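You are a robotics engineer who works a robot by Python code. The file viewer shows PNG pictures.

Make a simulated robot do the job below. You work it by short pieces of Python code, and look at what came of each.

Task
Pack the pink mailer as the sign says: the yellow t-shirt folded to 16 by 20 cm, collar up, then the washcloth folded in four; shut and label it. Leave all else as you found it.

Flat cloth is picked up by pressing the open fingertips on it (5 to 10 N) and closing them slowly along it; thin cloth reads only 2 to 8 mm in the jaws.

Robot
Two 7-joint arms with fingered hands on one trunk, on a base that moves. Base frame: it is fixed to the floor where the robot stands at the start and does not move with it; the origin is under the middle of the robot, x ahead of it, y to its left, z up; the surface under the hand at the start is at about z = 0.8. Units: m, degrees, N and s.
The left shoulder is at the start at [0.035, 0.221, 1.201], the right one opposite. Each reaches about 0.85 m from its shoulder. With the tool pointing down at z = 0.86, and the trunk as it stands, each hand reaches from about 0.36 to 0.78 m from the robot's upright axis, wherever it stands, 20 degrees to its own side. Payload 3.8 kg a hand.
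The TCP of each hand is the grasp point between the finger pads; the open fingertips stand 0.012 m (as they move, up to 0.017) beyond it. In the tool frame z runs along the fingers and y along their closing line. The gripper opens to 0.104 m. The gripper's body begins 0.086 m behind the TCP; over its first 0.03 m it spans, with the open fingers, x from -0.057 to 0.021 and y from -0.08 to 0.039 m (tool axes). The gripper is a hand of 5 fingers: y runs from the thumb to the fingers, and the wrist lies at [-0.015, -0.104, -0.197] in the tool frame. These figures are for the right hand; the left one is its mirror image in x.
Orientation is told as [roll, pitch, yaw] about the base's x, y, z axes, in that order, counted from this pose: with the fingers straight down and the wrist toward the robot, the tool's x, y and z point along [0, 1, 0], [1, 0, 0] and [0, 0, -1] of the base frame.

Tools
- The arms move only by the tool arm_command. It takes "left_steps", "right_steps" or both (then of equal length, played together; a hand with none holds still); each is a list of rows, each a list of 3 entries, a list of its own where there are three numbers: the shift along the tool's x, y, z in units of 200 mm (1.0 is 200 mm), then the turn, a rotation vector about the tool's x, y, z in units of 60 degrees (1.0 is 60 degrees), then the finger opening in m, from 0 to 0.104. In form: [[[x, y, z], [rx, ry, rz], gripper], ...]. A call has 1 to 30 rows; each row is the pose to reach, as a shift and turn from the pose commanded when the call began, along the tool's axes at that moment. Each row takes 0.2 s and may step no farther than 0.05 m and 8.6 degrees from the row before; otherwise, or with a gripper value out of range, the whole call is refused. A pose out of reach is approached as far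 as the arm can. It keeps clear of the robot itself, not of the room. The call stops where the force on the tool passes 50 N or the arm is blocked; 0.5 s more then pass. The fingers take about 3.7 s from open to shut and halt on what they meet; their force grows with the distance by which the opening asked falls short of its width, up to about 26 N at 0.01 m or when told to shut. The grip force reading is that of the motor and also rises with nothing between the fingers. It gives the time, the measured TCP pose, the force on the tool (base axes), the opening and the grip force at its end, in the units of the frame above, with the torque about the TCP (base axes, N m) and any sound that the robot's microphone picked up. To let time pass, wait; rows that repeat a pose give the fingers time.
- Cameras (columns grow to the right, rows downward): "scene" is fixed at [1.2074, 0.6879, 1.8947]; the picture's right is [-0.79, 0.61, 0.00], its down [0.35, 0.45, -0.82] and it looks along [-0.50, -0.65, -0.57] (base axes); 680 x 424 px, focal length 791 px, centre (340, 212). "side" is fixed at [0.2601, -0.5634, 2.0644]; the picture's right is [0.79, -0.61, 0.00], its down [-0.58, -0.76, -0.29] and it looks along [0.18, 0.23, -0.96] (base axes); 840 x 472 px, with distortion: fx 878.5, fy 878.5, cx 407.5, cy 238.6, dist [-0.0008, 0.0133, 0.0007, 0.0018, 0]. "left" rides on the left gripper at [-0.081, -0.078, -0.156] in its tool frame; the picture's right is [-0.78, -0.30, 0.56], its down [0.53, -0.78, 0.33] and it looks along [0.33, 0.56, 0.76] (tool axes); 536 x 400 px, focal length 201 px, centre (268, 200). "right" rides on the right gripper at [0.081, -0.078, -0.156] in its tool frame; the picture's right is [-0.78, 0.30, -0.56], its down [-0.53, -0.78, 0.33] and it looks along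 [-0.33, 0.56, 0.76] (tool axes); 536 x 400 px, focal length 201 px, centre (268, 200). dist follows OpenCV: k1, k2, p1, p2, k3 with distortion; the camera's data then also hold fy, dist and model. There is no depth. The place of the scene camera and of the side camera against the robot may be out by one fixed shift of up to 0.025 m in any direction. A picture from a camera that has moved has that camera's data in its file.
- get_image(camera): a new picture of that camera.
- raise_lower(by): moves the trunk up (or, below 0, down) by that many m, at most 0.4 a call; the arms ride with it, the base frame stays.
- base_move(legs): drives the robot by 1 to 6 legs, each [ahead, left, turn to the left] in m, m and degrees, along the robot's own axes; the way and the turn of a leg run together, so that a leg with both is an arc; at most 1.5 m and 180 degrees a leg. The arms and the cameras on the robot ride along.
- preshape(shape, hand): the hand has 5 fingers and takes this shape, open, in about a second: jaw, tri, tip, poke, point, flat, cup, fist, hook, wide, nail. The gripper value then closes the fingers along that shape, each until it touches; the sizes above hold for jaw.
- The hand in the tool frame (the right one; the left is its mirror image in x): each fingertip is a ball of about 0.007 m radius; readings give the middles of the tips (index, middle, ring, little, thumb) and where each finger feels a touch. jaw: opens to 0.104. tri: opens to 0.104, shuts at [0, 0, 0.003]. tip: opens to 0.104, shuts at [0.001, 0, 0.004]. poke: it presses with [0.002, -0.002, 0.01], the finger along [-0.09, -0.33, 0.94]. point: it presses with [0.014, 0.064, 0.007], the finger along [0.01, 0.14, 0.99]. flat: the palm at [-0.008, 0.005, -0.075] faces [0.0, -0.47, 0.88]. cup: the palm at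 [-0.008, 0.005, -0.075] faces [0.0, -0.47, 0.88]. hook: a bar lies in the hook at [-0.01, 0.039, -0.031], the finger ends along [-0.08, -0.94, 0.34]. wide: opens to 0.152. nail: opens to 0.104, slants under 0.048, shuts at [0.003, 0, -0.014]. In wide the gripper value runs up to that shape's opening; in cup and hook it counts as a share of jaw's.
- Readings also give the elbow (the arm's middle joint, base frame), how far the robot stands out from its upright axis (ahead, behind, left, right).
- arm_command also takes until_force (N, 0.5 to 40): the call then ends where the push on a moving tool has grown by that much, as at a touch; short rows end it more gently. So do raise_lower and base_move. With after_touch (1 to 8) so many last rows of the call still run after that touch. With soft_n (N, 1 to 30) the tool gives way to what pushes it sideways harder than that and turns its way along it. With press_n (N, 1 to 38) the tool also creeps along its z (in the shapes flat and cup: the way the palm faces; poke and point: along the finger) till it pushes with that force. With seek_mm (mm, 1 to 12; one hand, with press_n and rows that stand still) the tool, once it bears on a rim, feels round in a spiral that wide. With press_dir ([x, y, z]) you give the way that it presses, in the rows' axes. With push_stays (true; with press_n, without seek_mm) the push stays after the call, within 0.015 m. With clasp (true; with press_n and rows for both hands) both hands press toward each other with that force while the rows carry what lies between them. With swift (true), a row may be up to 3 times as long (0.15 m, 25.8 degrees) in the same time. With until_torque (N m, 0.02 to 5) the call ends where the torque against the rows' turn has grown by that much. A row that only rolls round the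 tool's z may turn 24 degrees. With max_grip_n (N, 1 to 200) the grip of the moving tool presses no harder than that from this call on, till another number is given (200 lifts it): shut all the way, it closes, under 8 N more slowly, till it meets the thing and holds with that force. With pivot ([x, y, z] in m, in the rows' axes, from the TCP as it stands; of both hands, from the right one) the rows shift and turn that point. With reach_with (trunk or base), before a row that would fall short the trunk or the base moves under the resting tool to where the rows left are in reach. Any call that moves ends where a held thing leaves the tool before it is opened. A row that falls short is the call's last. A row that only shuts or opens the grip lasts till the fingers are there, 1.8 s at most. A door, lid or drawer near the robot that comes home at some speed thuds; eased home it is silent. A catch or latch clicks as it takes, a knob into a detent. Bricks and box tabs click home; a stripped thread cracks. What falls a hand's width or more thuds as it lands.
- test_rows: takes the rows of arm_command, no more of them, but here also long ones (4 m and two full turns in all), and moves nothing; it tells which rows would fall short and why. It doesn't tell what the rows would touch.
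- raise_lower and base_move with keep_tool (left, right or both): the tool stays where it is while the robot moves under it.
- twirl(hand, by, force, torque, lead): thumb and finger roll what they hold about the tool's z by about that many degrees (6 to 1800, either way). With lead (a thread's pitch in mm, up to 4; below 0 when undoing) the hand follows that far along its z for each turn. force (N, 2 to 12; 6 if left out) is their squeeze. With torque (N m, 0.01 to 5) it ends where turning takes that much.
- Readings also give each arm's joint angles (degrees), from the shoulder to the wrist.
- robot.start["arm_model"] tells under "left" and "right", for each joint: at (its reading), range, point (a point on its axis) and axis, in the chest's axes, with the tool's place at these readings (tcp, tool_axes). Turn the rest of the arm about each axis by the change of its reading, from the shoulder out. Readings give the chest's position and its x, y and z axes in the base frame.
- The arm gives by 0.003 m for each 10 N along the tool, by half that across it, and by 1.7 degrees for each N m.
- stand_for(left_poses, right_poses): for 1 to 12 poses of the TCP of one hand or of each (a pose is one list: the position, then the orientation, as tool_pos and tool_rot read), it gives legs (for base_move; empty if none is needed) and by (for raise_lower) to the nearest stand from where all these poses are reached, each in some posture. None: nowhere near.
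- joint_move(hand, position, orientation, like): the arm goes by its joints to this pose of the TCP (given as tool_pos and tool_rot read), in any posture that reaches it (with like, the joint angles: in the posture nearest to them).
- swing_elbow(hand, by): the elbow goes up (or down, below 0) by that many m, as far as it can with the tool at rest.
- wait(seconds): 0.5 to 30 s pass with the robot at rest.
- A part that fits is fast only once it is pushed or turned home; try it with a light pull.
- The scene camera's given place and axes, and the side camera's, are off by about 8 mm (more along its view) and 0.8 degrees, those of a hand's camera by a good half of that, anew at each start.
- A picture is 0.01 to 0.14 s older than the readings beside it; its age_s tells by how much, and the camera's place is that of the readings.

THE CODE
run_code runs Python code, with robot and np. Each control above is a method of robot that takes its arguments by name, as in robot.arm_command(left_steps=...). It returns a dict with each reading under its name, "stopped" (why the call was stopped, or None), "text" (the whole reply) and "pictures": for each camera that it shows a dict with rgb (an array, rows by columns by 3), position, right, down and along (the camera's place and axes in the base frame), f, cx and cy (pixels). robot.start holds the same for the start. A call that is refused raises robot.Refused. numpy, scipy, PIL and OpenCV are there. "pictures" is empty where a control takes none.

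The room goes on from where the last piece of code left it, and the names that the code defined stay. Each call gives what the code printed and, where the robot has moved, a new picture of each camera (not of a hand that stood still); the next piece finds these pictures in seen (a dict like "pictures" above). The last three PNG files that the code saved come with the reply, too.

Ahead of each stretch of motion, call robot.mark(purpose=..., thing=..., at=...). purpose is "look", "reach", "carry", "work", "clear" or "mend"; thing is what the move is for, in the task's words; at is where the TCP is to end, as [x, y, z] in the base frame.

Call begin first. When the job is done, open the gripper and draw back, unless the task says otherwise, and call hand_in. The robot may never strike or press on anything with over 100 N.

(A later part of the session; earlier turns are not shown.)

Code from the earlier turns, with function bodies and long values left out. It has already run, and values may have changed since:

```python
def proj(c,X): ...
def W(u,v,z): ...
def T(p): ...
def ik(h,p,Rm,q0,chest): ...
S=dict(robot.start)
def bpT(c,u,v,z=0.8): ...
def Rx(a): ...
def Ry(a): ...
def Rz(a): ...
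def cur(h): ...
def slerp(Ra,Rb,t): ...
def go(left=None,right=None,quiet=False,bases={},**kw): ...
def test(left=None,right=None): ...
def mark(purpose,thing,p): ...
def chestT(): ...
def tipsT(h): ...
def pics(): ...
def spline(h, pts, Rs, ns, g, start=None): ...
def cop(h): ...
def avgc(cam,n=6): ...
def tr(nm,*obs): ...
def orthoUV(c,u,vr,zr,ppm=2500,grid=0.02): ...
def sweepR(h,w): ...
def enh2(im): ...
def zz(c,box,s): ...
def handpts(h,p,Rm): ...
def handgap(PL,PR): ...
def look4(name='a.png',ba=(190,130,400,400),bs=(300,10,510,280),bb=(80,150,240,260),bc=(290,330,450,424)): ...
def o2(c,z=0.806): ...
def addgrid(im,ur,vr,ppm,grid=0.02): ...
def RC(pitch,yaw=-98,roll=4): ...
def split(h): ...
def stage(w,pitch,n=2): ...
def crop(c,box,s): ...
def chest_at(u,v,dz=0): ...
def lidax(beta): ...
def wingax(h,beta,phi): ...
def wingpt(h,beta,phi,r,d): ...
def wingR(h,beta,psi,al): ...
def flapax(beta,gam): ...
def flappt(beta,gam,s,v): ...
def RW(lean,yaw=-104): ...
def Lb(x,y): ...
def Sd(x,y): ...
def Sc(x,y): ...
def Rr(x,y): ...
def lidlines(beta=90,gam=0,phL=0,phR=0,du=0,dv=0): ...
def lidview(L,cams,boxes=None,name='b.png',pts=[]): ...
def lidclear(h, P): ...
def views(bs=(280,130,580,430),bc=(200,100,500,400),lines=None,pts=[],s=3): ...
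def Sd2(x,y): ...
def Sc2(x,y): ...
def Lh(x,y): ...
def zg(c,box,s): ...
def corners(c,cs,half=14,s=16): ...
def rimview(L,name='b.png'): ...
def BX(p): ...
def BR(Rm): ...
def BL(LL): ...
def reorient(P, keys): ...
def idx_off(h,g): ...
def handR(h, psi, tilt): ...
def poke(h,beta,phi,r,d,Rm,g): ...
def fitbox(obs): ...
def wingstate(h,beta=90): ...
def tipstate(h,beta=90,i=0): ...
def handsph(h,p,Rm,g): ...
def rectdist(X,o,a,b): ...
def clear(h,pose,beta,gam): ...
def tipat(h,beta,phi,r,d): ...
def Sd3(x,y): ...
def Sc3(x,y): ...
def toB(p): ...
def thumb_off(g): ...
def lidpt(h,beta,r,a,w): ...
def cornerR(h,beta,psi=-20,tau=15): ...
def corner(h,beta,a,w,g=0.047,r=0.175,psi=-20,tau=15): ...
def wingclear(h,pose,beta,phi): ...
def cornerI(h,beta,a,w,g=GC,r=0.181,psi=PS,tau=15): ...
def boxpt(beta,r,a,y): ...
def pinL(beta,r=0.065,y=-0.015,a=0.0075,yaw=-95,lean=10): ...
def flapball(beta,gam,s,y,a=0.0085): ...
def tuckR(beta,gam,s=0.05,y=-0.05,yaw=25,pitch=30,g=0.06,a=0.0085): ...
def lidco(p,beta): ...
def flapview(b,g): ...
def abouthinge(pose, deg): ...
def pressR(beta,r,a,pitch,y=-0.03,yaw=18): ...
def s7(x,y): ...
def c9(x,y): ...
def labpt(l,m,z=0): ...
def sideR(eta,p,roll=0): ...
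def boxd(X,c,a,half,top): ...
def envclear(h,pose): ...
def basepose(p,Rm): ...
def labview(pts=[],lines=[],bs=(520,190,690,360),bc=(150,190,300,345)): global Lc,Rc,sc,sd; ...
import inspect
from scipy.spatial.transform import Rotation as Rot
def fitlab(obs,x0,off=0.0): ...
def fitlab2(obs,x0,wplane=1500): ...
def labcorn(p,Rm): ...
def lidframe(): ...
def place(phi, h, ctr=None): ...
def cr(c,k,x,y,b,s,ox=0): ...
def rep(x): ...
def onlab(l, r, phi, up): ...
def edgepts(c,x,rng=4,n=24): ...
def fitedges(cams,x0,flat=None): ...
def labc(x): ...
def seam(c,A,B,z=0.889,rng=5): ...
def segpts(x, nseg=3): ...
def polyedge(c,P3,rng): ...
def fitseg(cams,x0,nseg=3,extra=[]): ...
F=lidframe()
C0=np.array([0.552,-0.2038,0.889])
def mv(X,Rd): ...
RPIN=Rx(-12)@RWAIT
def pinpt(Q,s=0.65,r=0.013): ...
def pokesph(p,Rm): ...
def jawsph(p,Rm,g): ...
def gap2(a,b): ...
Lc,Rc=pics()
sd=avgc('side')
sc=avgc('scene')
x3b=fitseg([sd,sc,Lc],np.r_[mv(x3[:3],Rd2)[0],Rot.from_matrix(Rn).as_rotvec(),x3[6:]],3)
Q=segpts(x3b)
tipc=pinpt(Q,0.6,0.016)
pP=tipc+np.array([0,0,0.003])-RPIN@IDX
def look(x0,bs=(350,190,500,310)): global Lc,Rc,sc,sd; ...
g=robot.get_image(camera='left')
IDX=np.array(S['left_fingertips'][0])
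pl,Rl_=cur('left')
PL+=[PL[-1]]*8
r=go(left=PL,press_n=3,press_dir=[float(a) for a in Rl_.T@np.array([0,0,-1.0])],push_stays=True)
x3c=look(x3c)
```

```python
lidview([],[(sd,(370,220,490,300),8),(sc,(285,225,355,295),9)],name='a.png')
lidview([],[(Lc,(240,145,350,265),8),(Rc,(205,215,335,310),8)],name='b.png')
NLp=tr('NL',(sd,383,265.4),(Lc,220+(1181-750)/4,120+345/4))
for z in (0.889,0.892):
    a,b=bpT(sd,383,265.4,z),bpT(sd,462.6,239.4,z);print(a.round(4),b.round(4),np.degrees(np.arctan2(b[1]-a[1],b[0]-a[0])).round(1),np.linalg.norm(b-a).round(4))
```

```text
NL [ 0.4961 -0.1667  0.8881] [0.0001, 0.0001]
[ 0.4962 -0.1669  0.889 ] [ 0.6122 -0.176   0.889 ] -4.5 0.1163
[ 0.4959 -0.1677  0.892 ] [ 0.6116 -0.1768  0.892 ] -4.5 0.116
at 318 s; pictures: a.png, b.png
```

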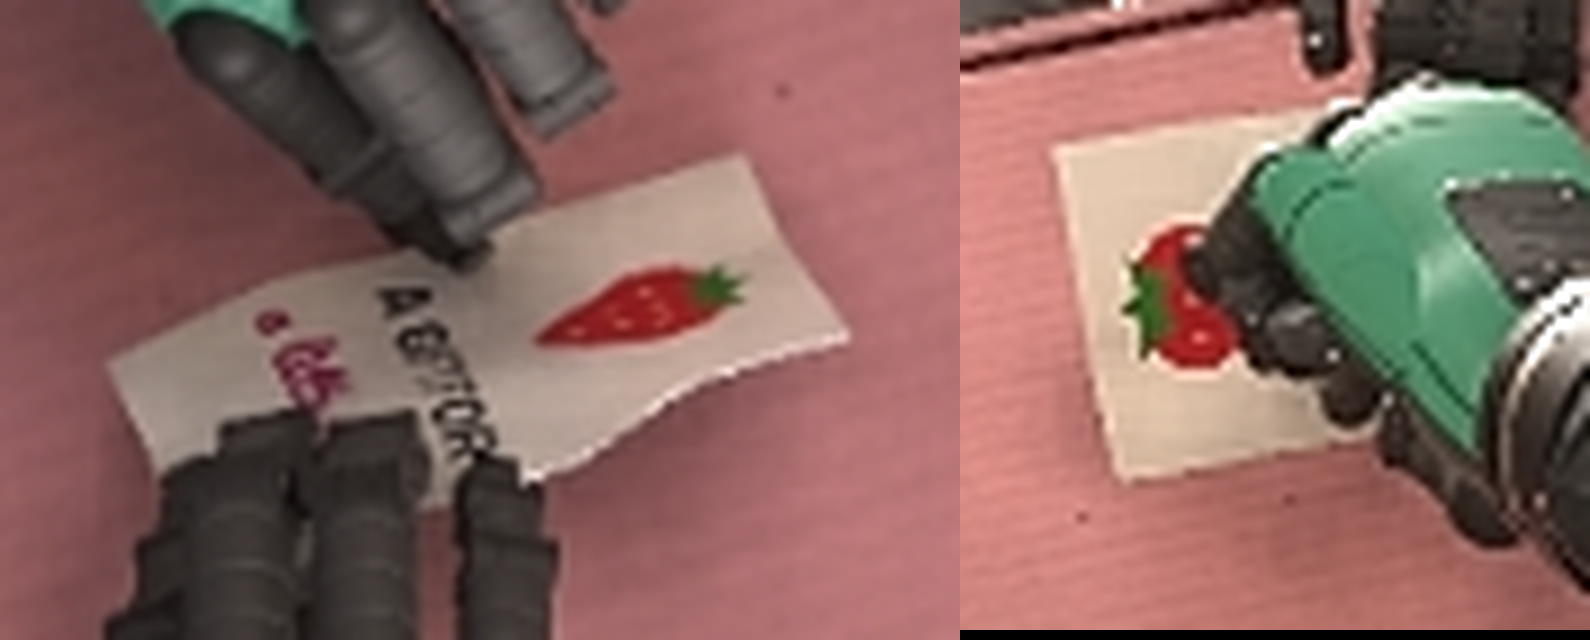

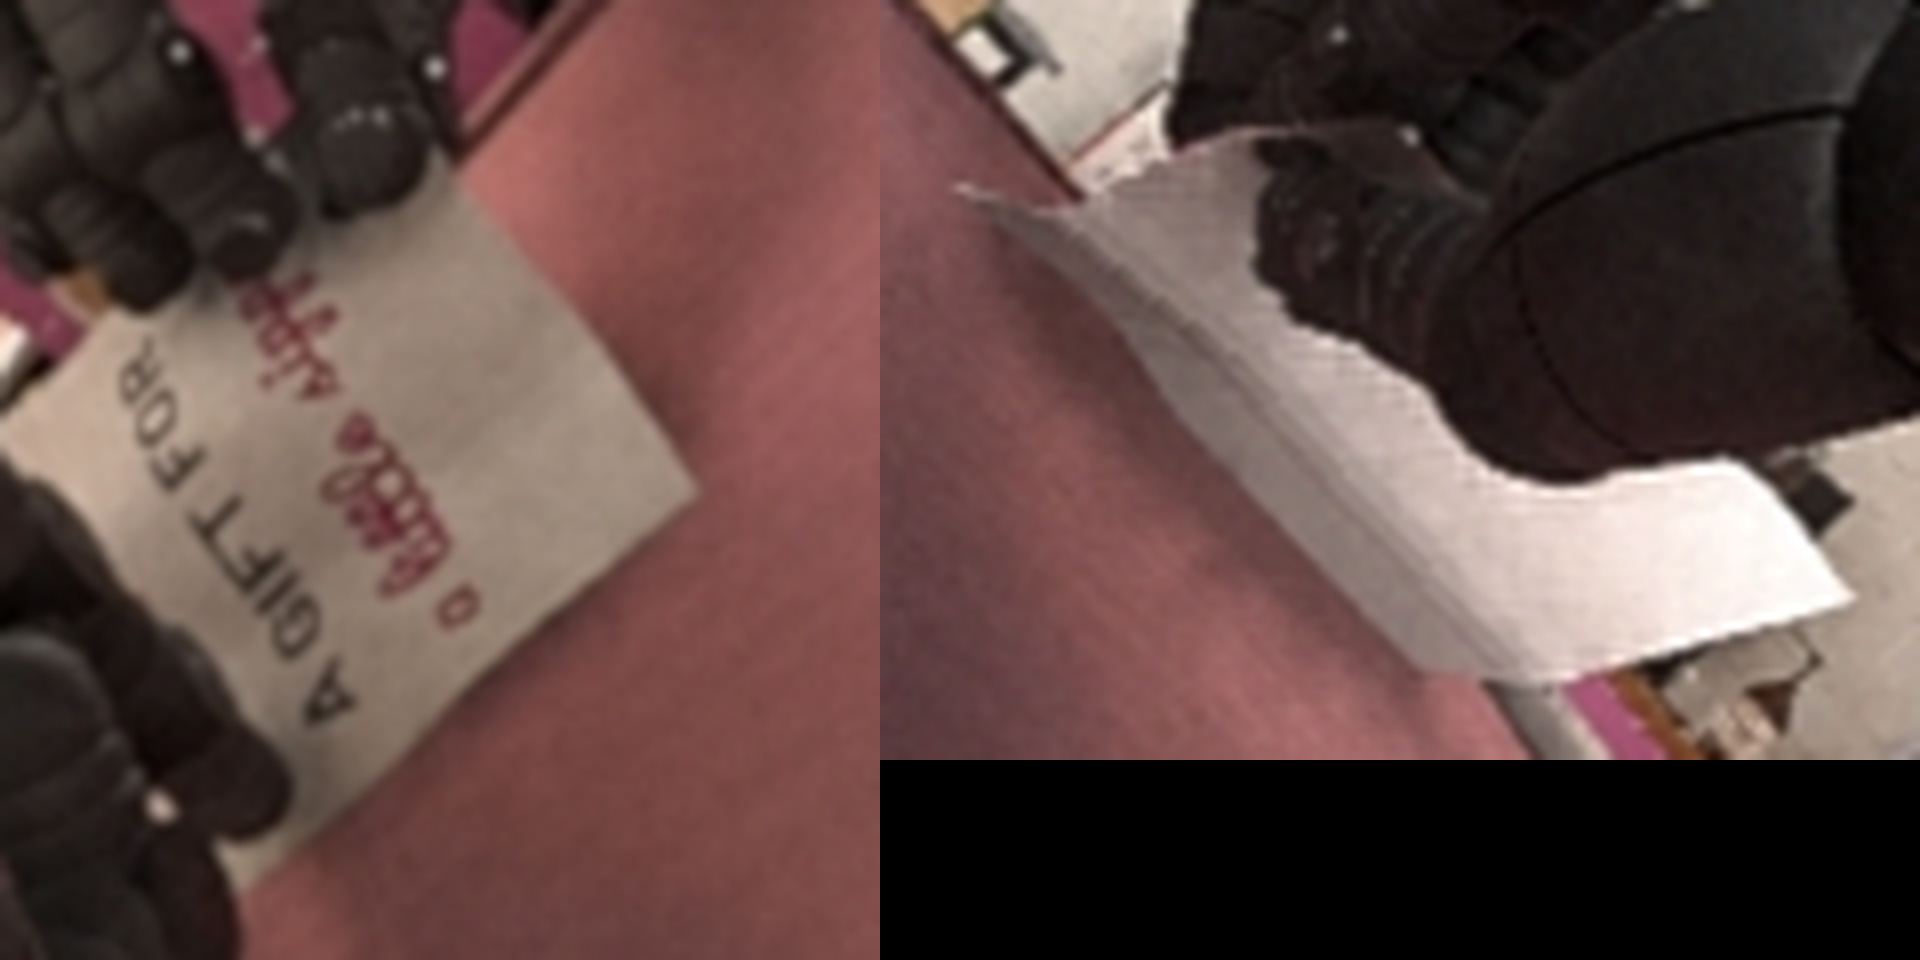

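```python
p,Rm=cur('right');th0=tipsT('right')[4]
def rot_u(a): return Rot.from_rotvec(F[:,0]*np.radians(a)).as_matrix()
def bythumb(t,Rr,g): return np.array(t)-Rr@np.array([0,-0.0094-max(g-0.002,0)/2,0.003])
R1,R2=rot_u(-5)@Rm,rot_u(-9)@Rm
keys=[((0.506,-0.2195,0.909),R1,0.0,4),((0.505,-0.225,0.903),R2,0.016,4),((0.498,-0.258,0.902),R2,0.016,6),((0.495,-0.30,0.925),R2,0.016,3),((0.50,-0.36,0.985),R2,0.016,4)]
PR=spline('right',[bythumb(t,Rr,g) for t,Rr,g,n in keys],[k[1] for k in keys],[k[3] for k in keys],0.0)
PR=[(a,b,0.0 if i<4 else 0.016) for i,(a,b,_) in enumerate(PR)]
pl,Rl_=cur('left')
for q in PR:
    X,rad=handsph('right',*q);print(q[0].round(3),'thumb',X[4].round(3),envclear('right',q)[0],gap2((pl-np.array([0,0,0.004]),Rl_),q)[0])
test(right=PR)
```

```text
[ 0.504 -0.213  0.925] thumb [ 0.506 -0.215  0.917] (0.013, 6) 0.02
[ 0.504 -0.214  0.922] thumb [ 0.506 -0.217  0.914] (0.012, 6) 0.019
[ 0.504 -0.215  0.919] thumb [ 0.506 -0.218  0.912] (0.012, 6) 0.019
[ 0.503 -0.216  0.918] thumb [ 0.506 -0.219  0.91 ] (0.011, 4) 0.019
[ 0.503 -0.216  0.917] thumb [ 0.507 -0.224  0.903] (0.004, 4) 0.016
[ 0.503 -0.216  0.917] thumb [ 0.506 -0.224  0.904] (0.005, 4) 0.015
[ 0.502 -0.215  0.917] thumb [ 0.506 -0.224  0.904] (0.005, 4) 0.015
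[ 0.501 -0.216  0.917] thumb [ 0.505 -0.225  0.903] (0.004, 4) 0.015
[ 0.5   -0.217  0.915] thumb [ 0.504 -0.226  0.902] (0.003, 4) 0.017
[ 0.499 -0.22   0.914] thumb [ 0.503 -0.229  0.901] (0.002, 4) 0.019
[ 0.498 -0.225  0.912] thumb [ 0.502 -0.233  0.899] (0.0, 4) 0.023
[ 0.497 -0.231  0.912] thumb [ 0.501 -0.239  0.899] (-0.0, 4) 0.029
[ 0.496 -0.239  0.913] thumb [ 0.499 -0.247  0.9  ] (0.001, 4) 0.037
[ 0.494 -0.249  0.916] thumb [ 0.498 -0.258  0.902] (0.003, 4) 0.047
[ 0.493 -0.262  0.921] thumb [ 0.497 -0.27   0.907] (0.008, 4) 0.06
[ 0.492 -0.276  0.928] thumb [ 0.495 -0.285  0.915] (0.016, 4) 0.075
[ 0.491 -0.291  0.939] thumb [ 0.495 -0.3    0.925] (0.026, 4) 0.091
[ 0.492 -0.306  0.951] thumb [ 0.495 -0.315  0.938] (0.039, 4) 0.109
[ 0.493 -0.321  0.966] thumb [ 0.496 -0.33   0.953] (0.054, 4) 0.125
[ 0.494 -0.336  0.982] thumb [ 0.498 -0.345  0.969] (0.07, 4) 0.143
[ 0.496 -0.351  0.999] thumb [ 0.5   -0.36   0.985] (0.089, 4) 0.162
every row is in reach
right fingertips at the last pose, as now bent (base frame): [[0.388, -0.458, 0.996], [0.403, -0.465, 1.003], [0.416, -0.472, 1.01], [0.424, -0.486, 1.022], [0.393, -0.469, 0.991]]
at 318 s; pictures: scene, side
```

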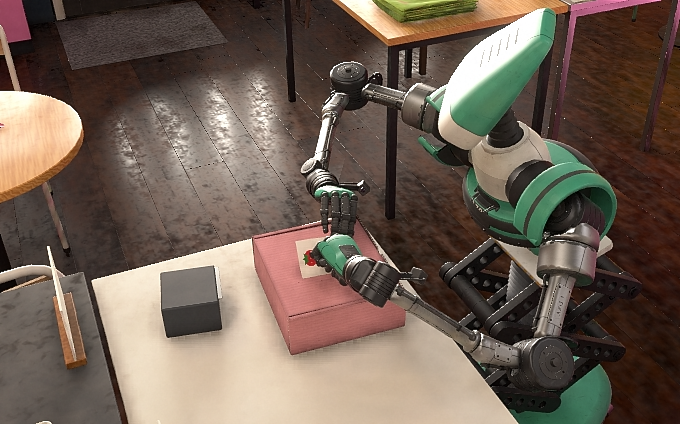

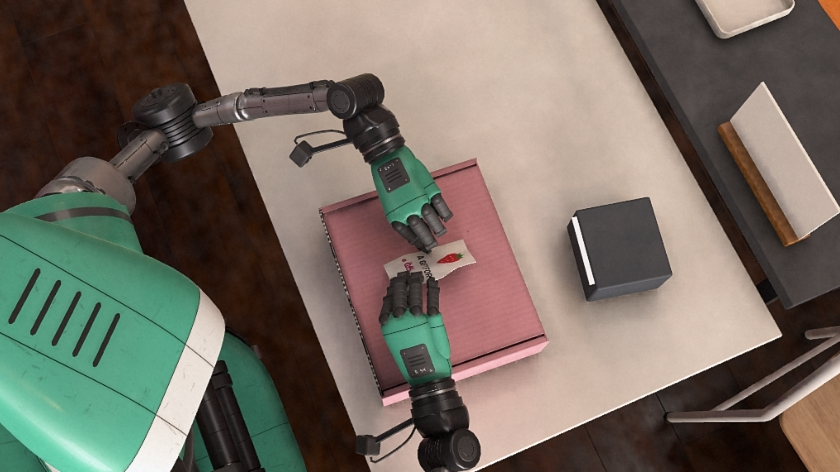

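```python
PR=[(np.array([a[0],a[1],max(a[2],0.9175)]),b,g) for a,b,g in PR]
mark('carry','gift label',PR[7][0])
r=go(right=PR[:8])
print(S.get('left_mean force'),S.get('left_still pressing with'),tipsT('left')[0].round(4),tipsT('right').round(4).tolist())
def look2():
    global Lc,Rc,sd,sc
    Lc,Rc=pics();sd=avgc('side');sc=avgc('scene')
    lidview([],[(sd,(370,220,490,310),6),(Lc,(230,135,370,275),4),(Rc,(195,200,345,330),4)],name='a.png')
    for yy in (0.127,-0.127): print(seam(sd,boxpt(0,0,0,yy),boxpt(0,0.23,0,yy)))
look2()
```

```text
t 319.6 stopped: None
  left uvz [ 0.5582 -0.1724  0.8974] rpyT [  18.9  -32.7 -100.1] F [-0.1 -0.5  2.2] w 0.0 gf 0.0 q [60.9, 39.7, -26.0, 105.7, 108.2, -68.4, -59.7]
  right uvz [ 0.5018 -0.2161  0.9172] rpyT [-28.7 -45.2 104.2] F [ 0.3  0.5 -0.2] w 0.0205 gf 0.1 q [129.2, 61.3, -116.8, 122.6, 22.9, 24.1, 47.1]
  | left_touch: [[-0.0043, -0.0003, 0.0094], -, -, -, -]
  | right_touch: [-, -, -, -, [-0.0022, -0.0152, 0.0017]]
  | right joints allow a turn about the tool's z of: [20.0, -240.0]
[0.0, -0.35, 0.2] 3 [ 0.5571 -0.1763  0.895 ] [[0.4944, -0.2027, 0.9231], [0.5108, -0.2043, 0.9294], [0.5245, -0.208, 0.9371], [0.5351, -0.2184, 0.9518], [0.5066, -0.2295, 0.8995]]
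(23, np.float64(-3.8), np.float64(-0.0741))
(35, np.float64(-4.17), np.float64(-0.3335))
at 321 s; pictures: scene, right, left, side, a.png
```

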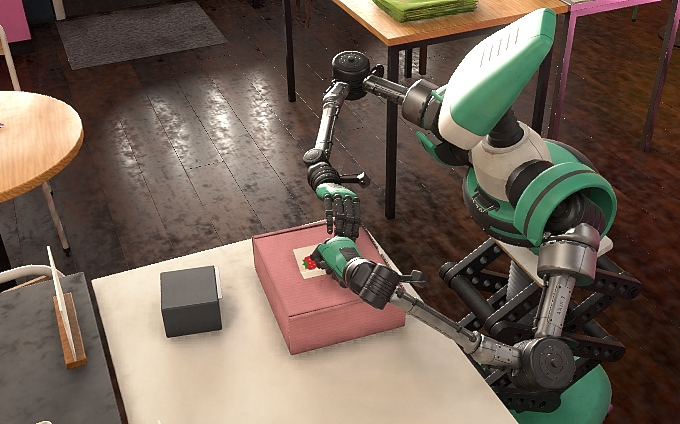

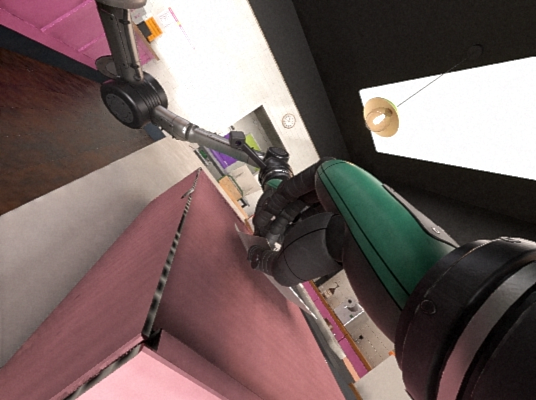

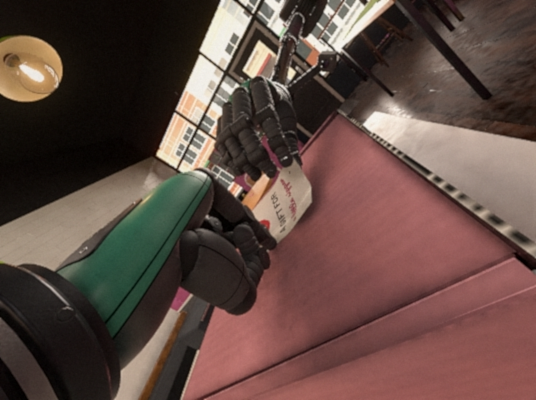

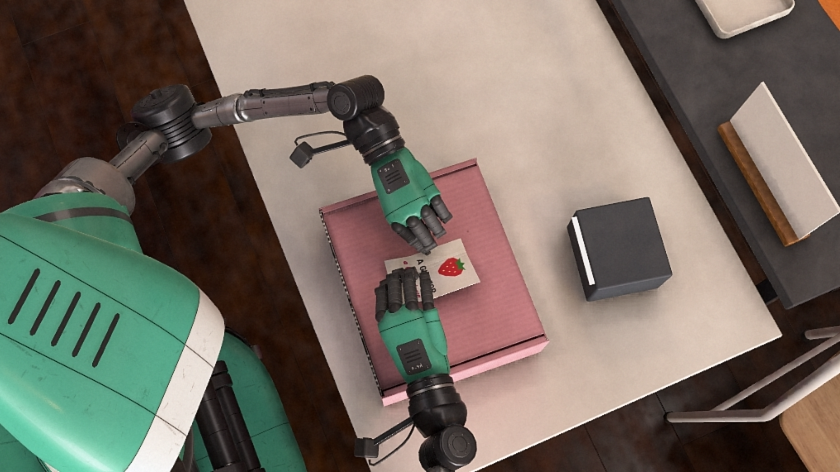

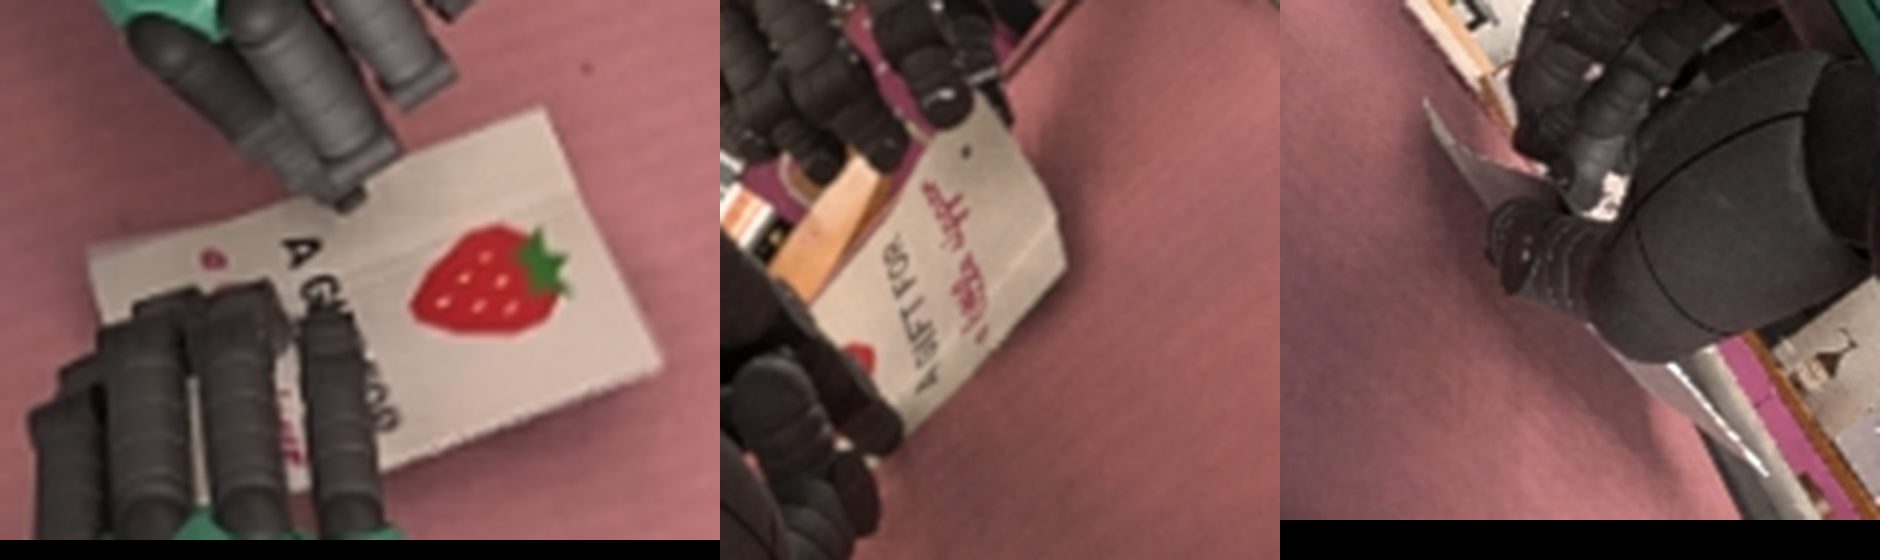

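```python
g=robot.get_image(camera='right')
mark('clear','gift label',PR[-1][0])
r=go(right=PR[8:])
print(S.get('left_still pressing with'),tipsT('left')[0].round(4))
look2()
```

```text
t 323.8 stopped: None
  left uvz [ 0.5586 -0.1719  0.8965] rpyT [  18.9  -32.4 -100.4] F [0.  0.3 2.6] w 0.0 gf 0.1 q [61.2, 39.6, -26.1, 105.4, 108.2, -68.8, -60.0]
  right uvz [ 0.4962 -0.351   0.999 ] rpyT [-27.8 -45.1 103.5] F [-0.1 -0.   0.1] w 0.0167 gf 0.0 q [147.0, 82.1, -120.1, 118.7, -1.9, 46.5, 80.4]
  | left_touch: [[-0.0032, -0.001, 0.0081], -, -, -, -]
  | right_touch: [-, -, -, -, [-0.0026, -0.0134, 0.0026]]
  | right joints allow a turn about the tool's z of: [40.0, -230.0]
3 [ 0.5575 -0.1758  0.894 ]
(23, np.float64(-3.68), np.float64(-0.0743))
(24, np.float64(-4.13), np.float64(-0.3334))
at 324 s; pictures: scene, right, side, a.png
```

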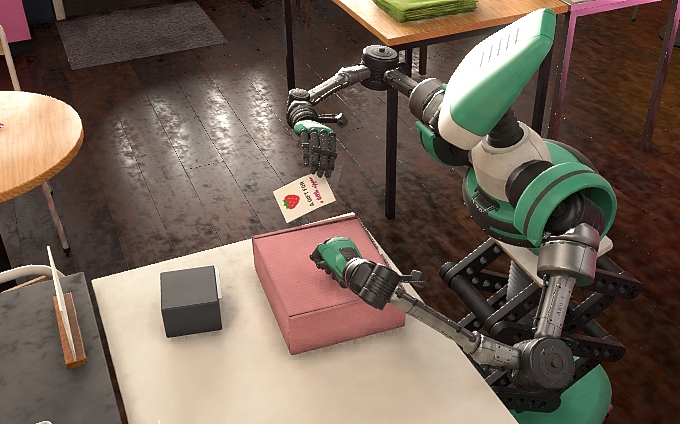

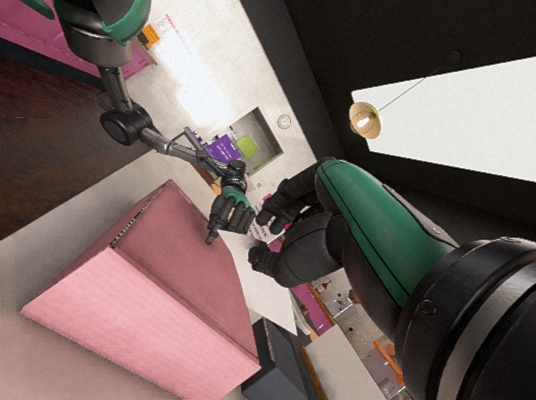

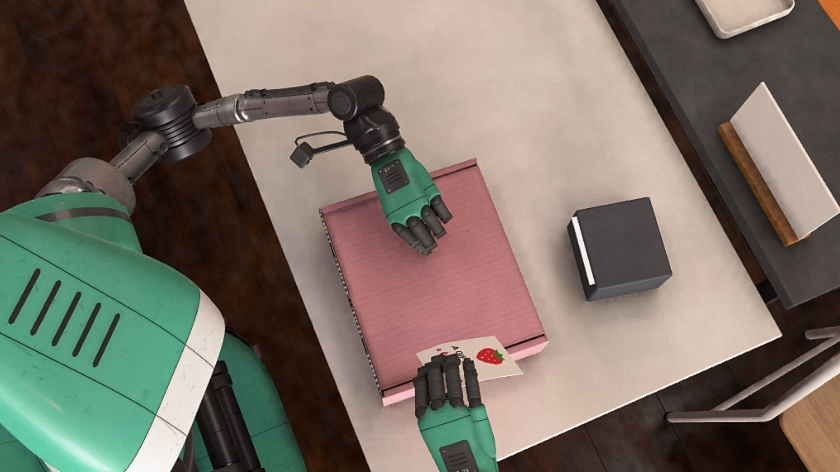

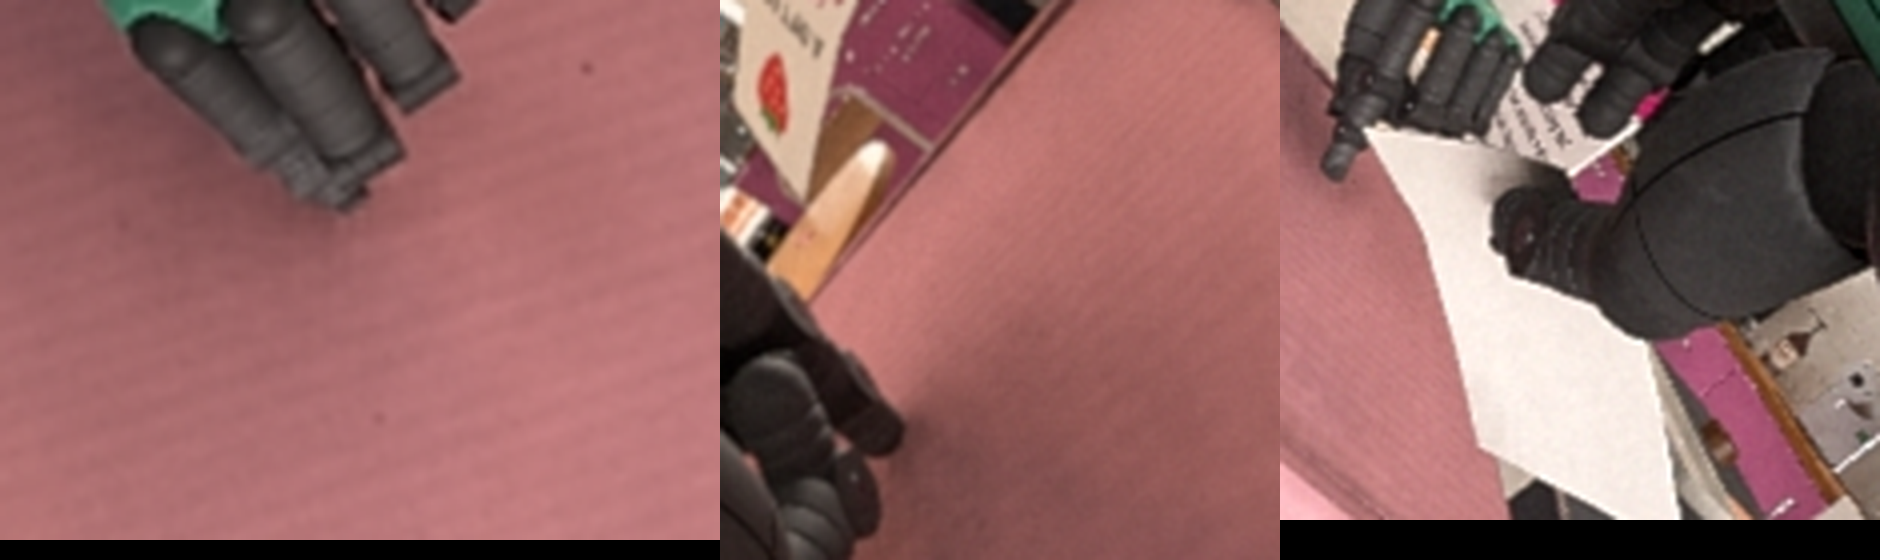

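```python
Lc,Rc=pics();sd=avgc('side');sc=avgc('scene',10)
Lc=avgc('left',8);Rc=avgc('right',8)
tp=tipsT('right');print(tp.round(4),S['right_fingertips'])
print(proj(Lc,W(*tp[4])),proj(sc,W(*tp[4])))
lidview([],[(sd,(400,320,540,410),6),(sc,(262,150,352,232),10)],name='a.png',pts=[tp[4]])
lidview([],[(Lc,(215,70,315,200),7),(Rc,(205,205,325,345),7)],name='b.png',pts=[tp[4]])
```

```text
[[ 0.4889 -0.3375  1.0049]
 [ 0.5054 -0.3392  1.011 ]
 [ 0.5191 -0.3428  1.0186]
 [ 0.5302 -0.3521  1.0337]
 [ 0.501  -0.3621  0.9824]] [[0.0064, 0.0146, 0.0037], [-0.0112, 0.0151, 0.0038], [-0.027, 0.0157, 0.0006], [-0.0434, 0.0182, -0.012], [-0.0003, -0.0202, 0.0039]]
[253.0314 113.1876] [318.0063 180.3114]
at 324 s; pictures: a.png, b.png
```

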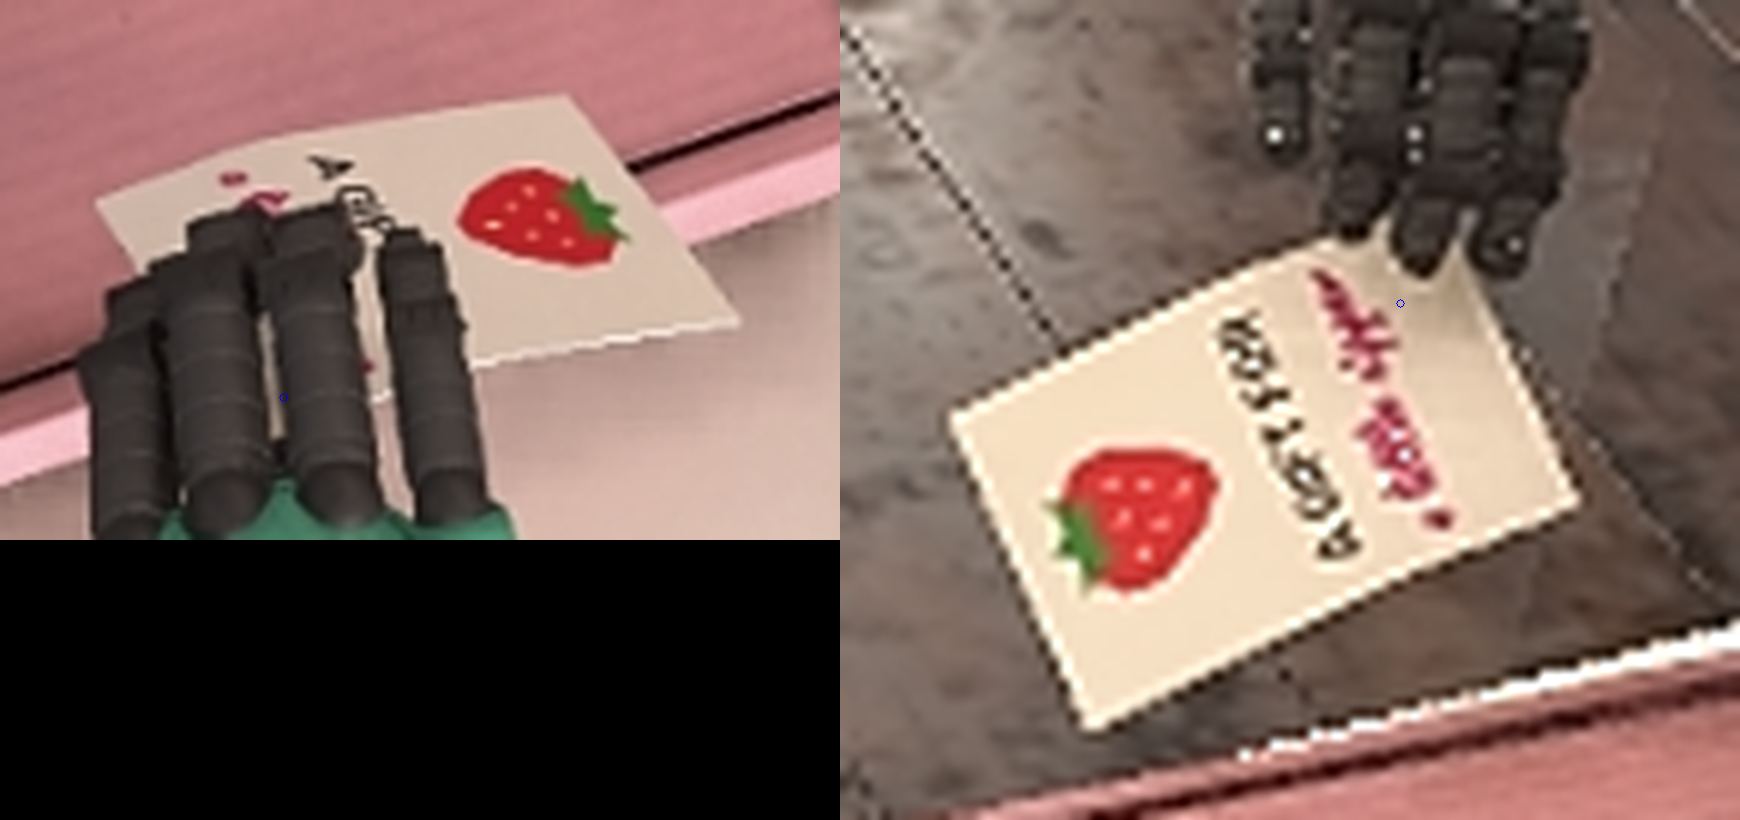

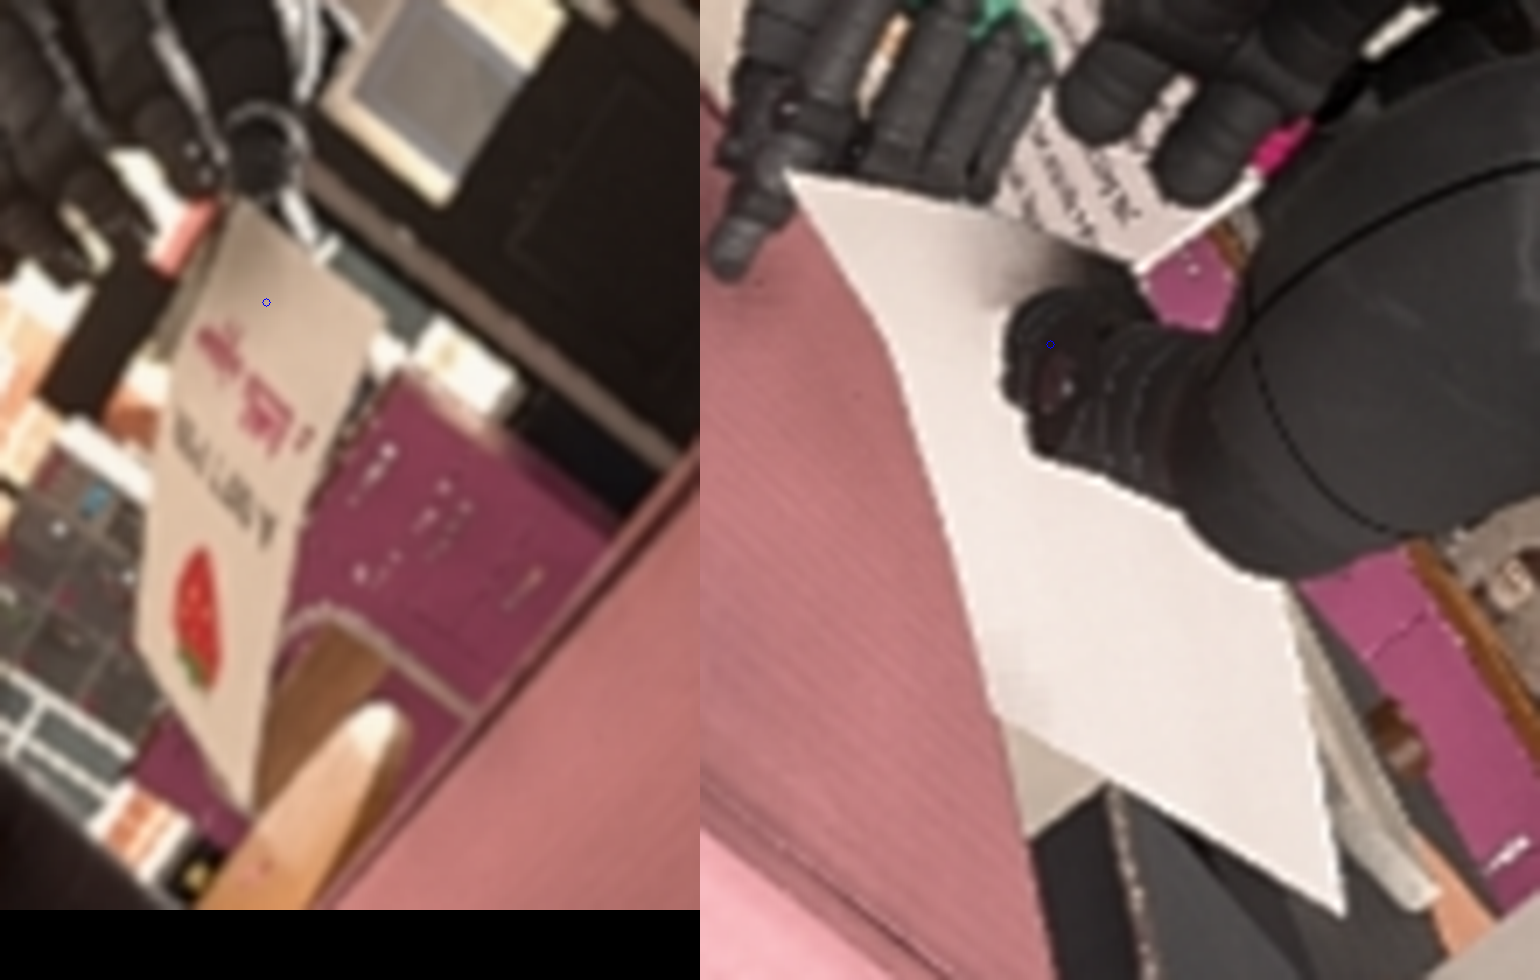

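```python
def c_(c,x,y,b,s,ox=0): return (c,b[0]+(x-ox)/s,b[1]+y/s)
sdp=lambda x,y:c_(sd,x,y,(400,320),6);scp=lambda x,y:c_(sc,x,y,(262,150),10,840);lp=lambda x,y:c_(Lc,x,y,(215,70),7);rp=lambda x,y:c_(Rc,x,y,(205,205),7,700)
K={}
K['NL']=tr('NL',sdp(96,203),scp(1581,500),lp(385,328),rp(786,172))
K['FL']=tr('FL',sdp(568,95),scp(1087,733),lp(252,810),rp(997,713))
K['FR']=tr('FR',sdp(741,321),scp(950,415),lp(133,640),rp(1345,915))
K['NR']=tr('NR',lp(228,197),rp(1140,268))
K['kink']=tr('kink',sdp(250,140),rp(885,345))
for a,b in (('NL','FL'),('FL','FR'),('FR','NR'),('NR','NL'),('NL','kink')):
    d=K[b]-K[a];print(a,b,np.linalg.norm(d).round(4),(d/np.linalg.norm(d)).round(3))
print(tipsT('right')[4],cur('right'))
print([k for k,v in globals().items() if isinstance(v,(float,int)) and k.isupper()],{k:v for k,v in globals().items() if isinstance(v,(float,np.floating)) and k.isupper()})
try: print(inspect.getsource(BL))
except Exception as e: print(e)
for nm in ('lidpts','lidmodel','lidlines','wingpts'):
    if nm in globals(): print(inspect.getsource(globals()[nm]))
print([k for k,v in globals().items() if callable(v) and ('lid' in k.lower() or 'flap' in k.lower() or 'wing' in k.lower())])
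```

```text
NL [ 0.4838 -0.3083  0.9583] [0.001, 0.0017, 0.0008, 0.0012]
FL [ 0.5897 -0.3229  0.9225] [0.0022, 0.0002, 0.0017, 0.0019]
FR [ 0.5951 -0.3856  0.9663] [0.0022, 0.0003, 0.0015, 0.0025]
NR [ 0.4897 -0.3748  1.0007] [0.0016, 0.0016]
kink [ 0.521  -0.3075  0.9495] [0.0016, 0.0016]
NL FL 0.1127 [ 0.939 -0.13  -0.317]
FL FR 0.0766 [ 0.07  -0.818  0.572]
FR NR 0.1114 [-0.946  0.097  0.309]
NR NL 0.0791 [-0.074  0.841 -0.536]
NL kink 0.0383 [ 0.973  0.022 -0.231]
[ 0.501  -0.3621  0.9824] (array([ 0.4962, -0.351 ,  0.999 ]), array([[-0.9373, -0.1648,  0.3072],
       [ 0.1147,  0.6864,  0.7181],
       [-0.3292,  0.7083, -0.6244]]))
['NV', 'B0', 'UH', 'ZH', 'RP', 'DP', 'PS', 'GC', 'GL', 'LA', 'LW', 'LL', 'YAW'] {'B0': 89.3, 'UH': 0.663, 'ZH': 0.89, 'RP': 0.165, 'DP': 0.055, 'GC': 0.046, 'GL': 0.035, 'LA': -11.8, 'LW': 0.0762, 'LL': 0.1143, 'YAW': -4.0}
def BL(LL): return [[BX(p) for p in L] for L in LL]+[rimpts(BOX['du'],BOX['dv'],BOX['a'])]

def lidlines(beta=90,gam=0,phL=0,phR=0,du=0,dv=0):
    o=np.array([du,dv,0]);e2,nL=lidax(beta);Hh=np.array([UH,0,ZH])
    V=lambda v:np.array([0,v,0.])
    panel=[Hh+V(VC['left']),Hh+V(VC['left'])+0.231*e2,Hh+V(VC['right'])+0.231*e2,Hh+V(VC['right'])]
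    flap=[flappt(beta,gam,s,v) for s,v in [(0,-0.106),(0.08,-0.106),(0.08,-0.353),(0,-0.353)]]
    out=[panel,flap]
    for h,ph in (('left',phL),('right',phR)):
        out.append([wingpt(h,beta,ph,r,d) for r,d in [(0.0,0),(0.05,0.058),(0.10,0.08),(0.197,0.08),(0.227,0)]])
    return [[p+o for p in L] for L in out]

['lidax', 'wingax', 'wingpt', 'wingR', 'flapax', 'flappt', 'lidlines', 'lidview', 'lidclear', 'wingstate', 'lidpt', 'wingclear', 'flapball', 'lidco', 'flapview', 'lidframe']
at 324 s; pictures: none, as the robot has not moved
```

```python
p,Rm=cur('right');TH=np.array(S['right_fingertips'][4]);pl,Rl_=cur('left');IDX=np.array(S['left_fingertips'][0])
R3=Rz(-2.5)@rot_u(2.5)@Rm
keys=[((0.514,-0.295,0.986),4),((0.525,-0.228,0.975),4),((0.524,-0.208,0.949),3),((0.514,-0.2125,0.924),3),((0.507,-0.219,0.907),3),((0.506,-0.220,0.9045),2)]
PR=spline('right',[np.array(t)-R3@TH for t,n in keys],[slerp(Rm,R3,0.5)]+[R3]*5,[n for t,n in keys],0.016)
RP2=Ry(14)@RPIN
def lab(l,m,z=0): return C0+F@np.array([l,m,z])
lk=[((0.566,-0.162,0.922),3),((0.588,-0.135,0.945),4),((0.59,-0.138,0.946),5),((0.581,-0.172,0.935),4),(lab(0.024,0.010,0.030),3)]
PL=spline('left',[np.array(t)-Rr@IDX for (t,n),Rr in zip(lk,[slerp(Rl_,RP2,0.3)]+[RP2]*4)],[slerp(Rl_,RP2,0.3)]+[RP2]*4,[n for t,n in lk],0.0)
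print(len(PL),len(PR))
KT={k:(v-p)@Rm for k,v in K.items()}
for a,b in zip(PL,PR): print('tip',(a[0]+a[1]@IDX).round(3),'thumb',(b[0]+b[1]@TH).round(3),'FL',(b[0]+b[1]@KT['FL']).round(3),envclear('right',b)[0],gap2(a,b)[0])
test(left=PL,right=PR)
pp=lab(0.024,0.010,0.004)-RP2@IDX
print(gap2((pp,RP2),PR[-1]));test(left=[(pp,RP2,0.0)])
A,ra=pokesph(pp,RP2);print((A[:,2]-ra-0.889).round(3),A[-2:].round(3))
```

```text
19 19
tip [ 0.56  -0.172  0.904] thumb [ 0.504 -0.346  0.984] FL [ 0.593 -0.307  0.924] (0.088, 4) 0.15
tip [ 0.562 -0.167  0.913] thumb [ 0.508 -0.33   0.985] FL [ 0.597 -0.291  0.926] (0.09, 4) 0.136
tip [ 0.566 -0.162  0.922] thumb [ 0.511 -0.313  0.986] FL [ 0.6   -0.274  0.927] (0.09, 4) 0.124
tip [ 0.571 -0.155  0.93 ] thumb [ 0.514 -0.295  0.986] FL [ 0.604 -0.257  0.927] (0.091, 4) 0.113
tip [ 0.577 -0.148  0.936] thumb [ 0.518 -0.277  0.986] FL [ 0.607 -0.239  0.927] (0.09, 4) 0.103
tip [ 0.583 -0.141  0.941] thumb [ 0.521 -0.259  0.984] FL [ 0.611 -0.221  0.926] (0.088, 4) 0.094
tip [ 0.588 -0.135  0.945] thumb [ 0.523 -0.242  0.98 ] FL [ 0.614 -0.204  0.922] (0.085, 4) 0.085
tip [ 0.591 -0.131  0.947] thumb [ 0.525 -0.228  0.975] FL [ 0.616 -0.19   0.917] (0.08, 4) 0.075
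tip [ 0.593 -0.13   0.948] thumb [ 0.526 -0.218  0.967] FL [ 0.616 -0.18   0.91 ] (0.072, 4) 0.066
tip [ 0.593 -0.13   0.948] thumb [ 0.526 -0.211  0.958] FL [ 0.616 -0.173  0.901] (0.063, 4) 0.059
tip [ 0.592 -0.133  0.947] thumb [ 0.524 -0.208  0.949] FL [ 0.615 -0.17   0.891] (0.054, 4) 0.054
tip [ 0.59  -0.138  0.946] thumb [ 0.521 -0.208  0.94 ] FL [ 0.612 -0.17   0.882] (0.045, 4) 0.051
tip [ 0.588 -0.145  0.944] thumb [ 0.518 -0.21   0.932] FL [ 0.608 -0.172  0.874] (0.036, 4) 0.049
tip [ 0.586 -0.154  0.942] thumb [ 0.514 -0.212  0.924] FL [ 0.605 -0.175  0.866] (0.029, 4) 0.047
tip [ 0.583 -0.163  0.939] thumb [ 0.511 -0.215  0.917] FL [ 0.602 -0.177  0.859] (0.021, 4) 0.045
tip [ 0.581 -0.172  0.935] thumb [ 0.509 -0.217  0.911] FL [ 0.599 -0.18   0.853] (0.016, 4) 0.042
tip [ 0.579 -0.18   0.93 ] thumb [ 0.507 -0.219  0.907] FL [ 0.598 -0.181  0.849] (0.012, 4) 0.038
tip [ 0.578 -0.188  0.925] thumb [ 0.506 -0.22   0.905] FL [ 0.597 -0.182  0.847] (0.01, 4) 0.034
tip [ 0.576 -0.195  0.919] thumb [ 0.506 -0.22   0.904] FL [ 0.597 -0.182  0.847] (0.009, 4) 0.028
every row is in reach
left fingertips at the last pose, as now bent (base frame): [[0.507, -0.335, 0.92], [0.525, -0.305, 0.958], [0.542, -0.302, 0.964], [0.554, -0.301, 0.97], [0.509, -0.305, 0.953]]
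right fingertips at the last pose, as now bent (base frame): [[0.43, -0.314, 0.929], [0.444, -0.321, 0.934], [0.456, -0.329, 0.943], [0.464, -0.341, 0.956], [0.433, -0.34, 0.905]]
(0.027, (np.int64(2), np.int64(3)))
every row is in reach
left fingertips at the last pose, as now bent (base frame): [[0.508, -0.335, 0.894], [0.525, -0.305, 0.932], [0.542, -0.302, 0.938], [0.555, -0.301, 0.944], [0.51, -0.306, 0.927]]
[-0.001  0.021  0.048  0.075  0.047  0.05   0.052  0.032  0.031  0.021  0.068  0.068] [[ 0.493 -0.04   0.979]
 [ 0.589  0.005  1.002]]
at 324 s; pictures: scene, side
```

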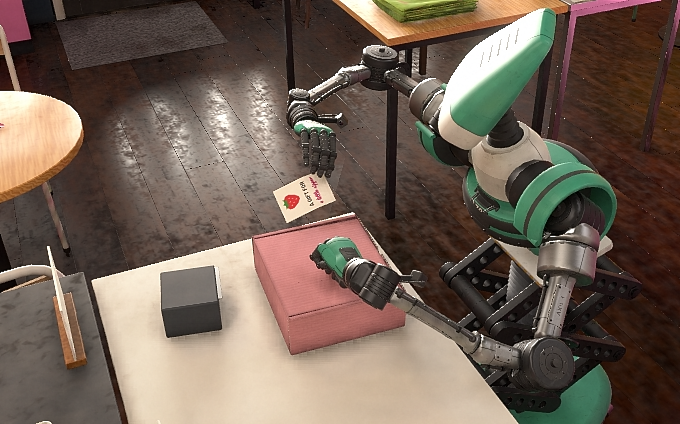

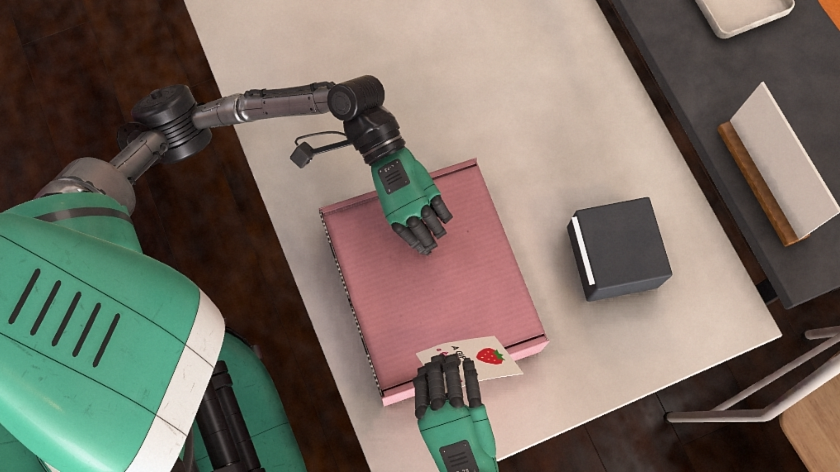

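```python
print(T(S['left_elbow']),S['left_joint angles'])
for ry in (0,7,14):
    for rx in (0,8):
        Rr=Ry(ry)@Rx(rx)@RPIN;pp=lab(0.024,0.010,0.004)-Rr@IDX
        q=np.array(S['left_joint angles'])
        for s in (0.33,0.66,1): q,e,a,pts=ik('left',pl+(pp-pl)*s,slerp(Rl_,Rr,s),q,chestT())
        el=pts[3];print(ry,rx,'elbow',el.round(3),'to edge',np.hypot(0.378-el[0],el[2]-0.801).round(3),q.round(0),gap2((pp,Rr),PR[-1])[0])
Lc,Rc=pics()
el=T(S['left_elbow'])
lidview([[np.array([0.378,-0.1,0.801]),np.array([0.378,0.4,0.801])]],[(sc,(460,280,640,420),5),(sd,(100,40,280,180),5)],name='a.png',pts=[el])
```

```text
[0.2966 0.1711 0.8421] [61.2, 39.6, -26.1, 105.4, 108.2, -68.8, -60.0]
0 0 elbow [0.314 0.154 0.843] to edge 0.077 [ 65.  36. -29. 101. 106. -68. -60.] 0.017
0 8 elbow [0.329 0.152 0.863] to edge 0.079 [ 71.  36. -33. 101. 101. -72. -55.] 0.014
7 0 elbow [0.322 0.149 0.848] to edge 0.074 [ 67.  35. -30.  98. 107. -71. -56.] 0.022
7 8 elbow [0.338 0.145 0.868] to edge 0.078 [ 73.  34. -34.  96. 103. -75. -52.] 0.018
14 0 elbow [0.329 0.144 0.853] to edge 0.071 [ 69.  33. -31.  94. 109. -73. -51.] 0.027
14 8 elbow [0.346 0.137 0.873] to edge 0.079 [ 75.  32. -35.  92. 106. -78. -48.] 0.024
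at 324 s; pictures: a.png
```

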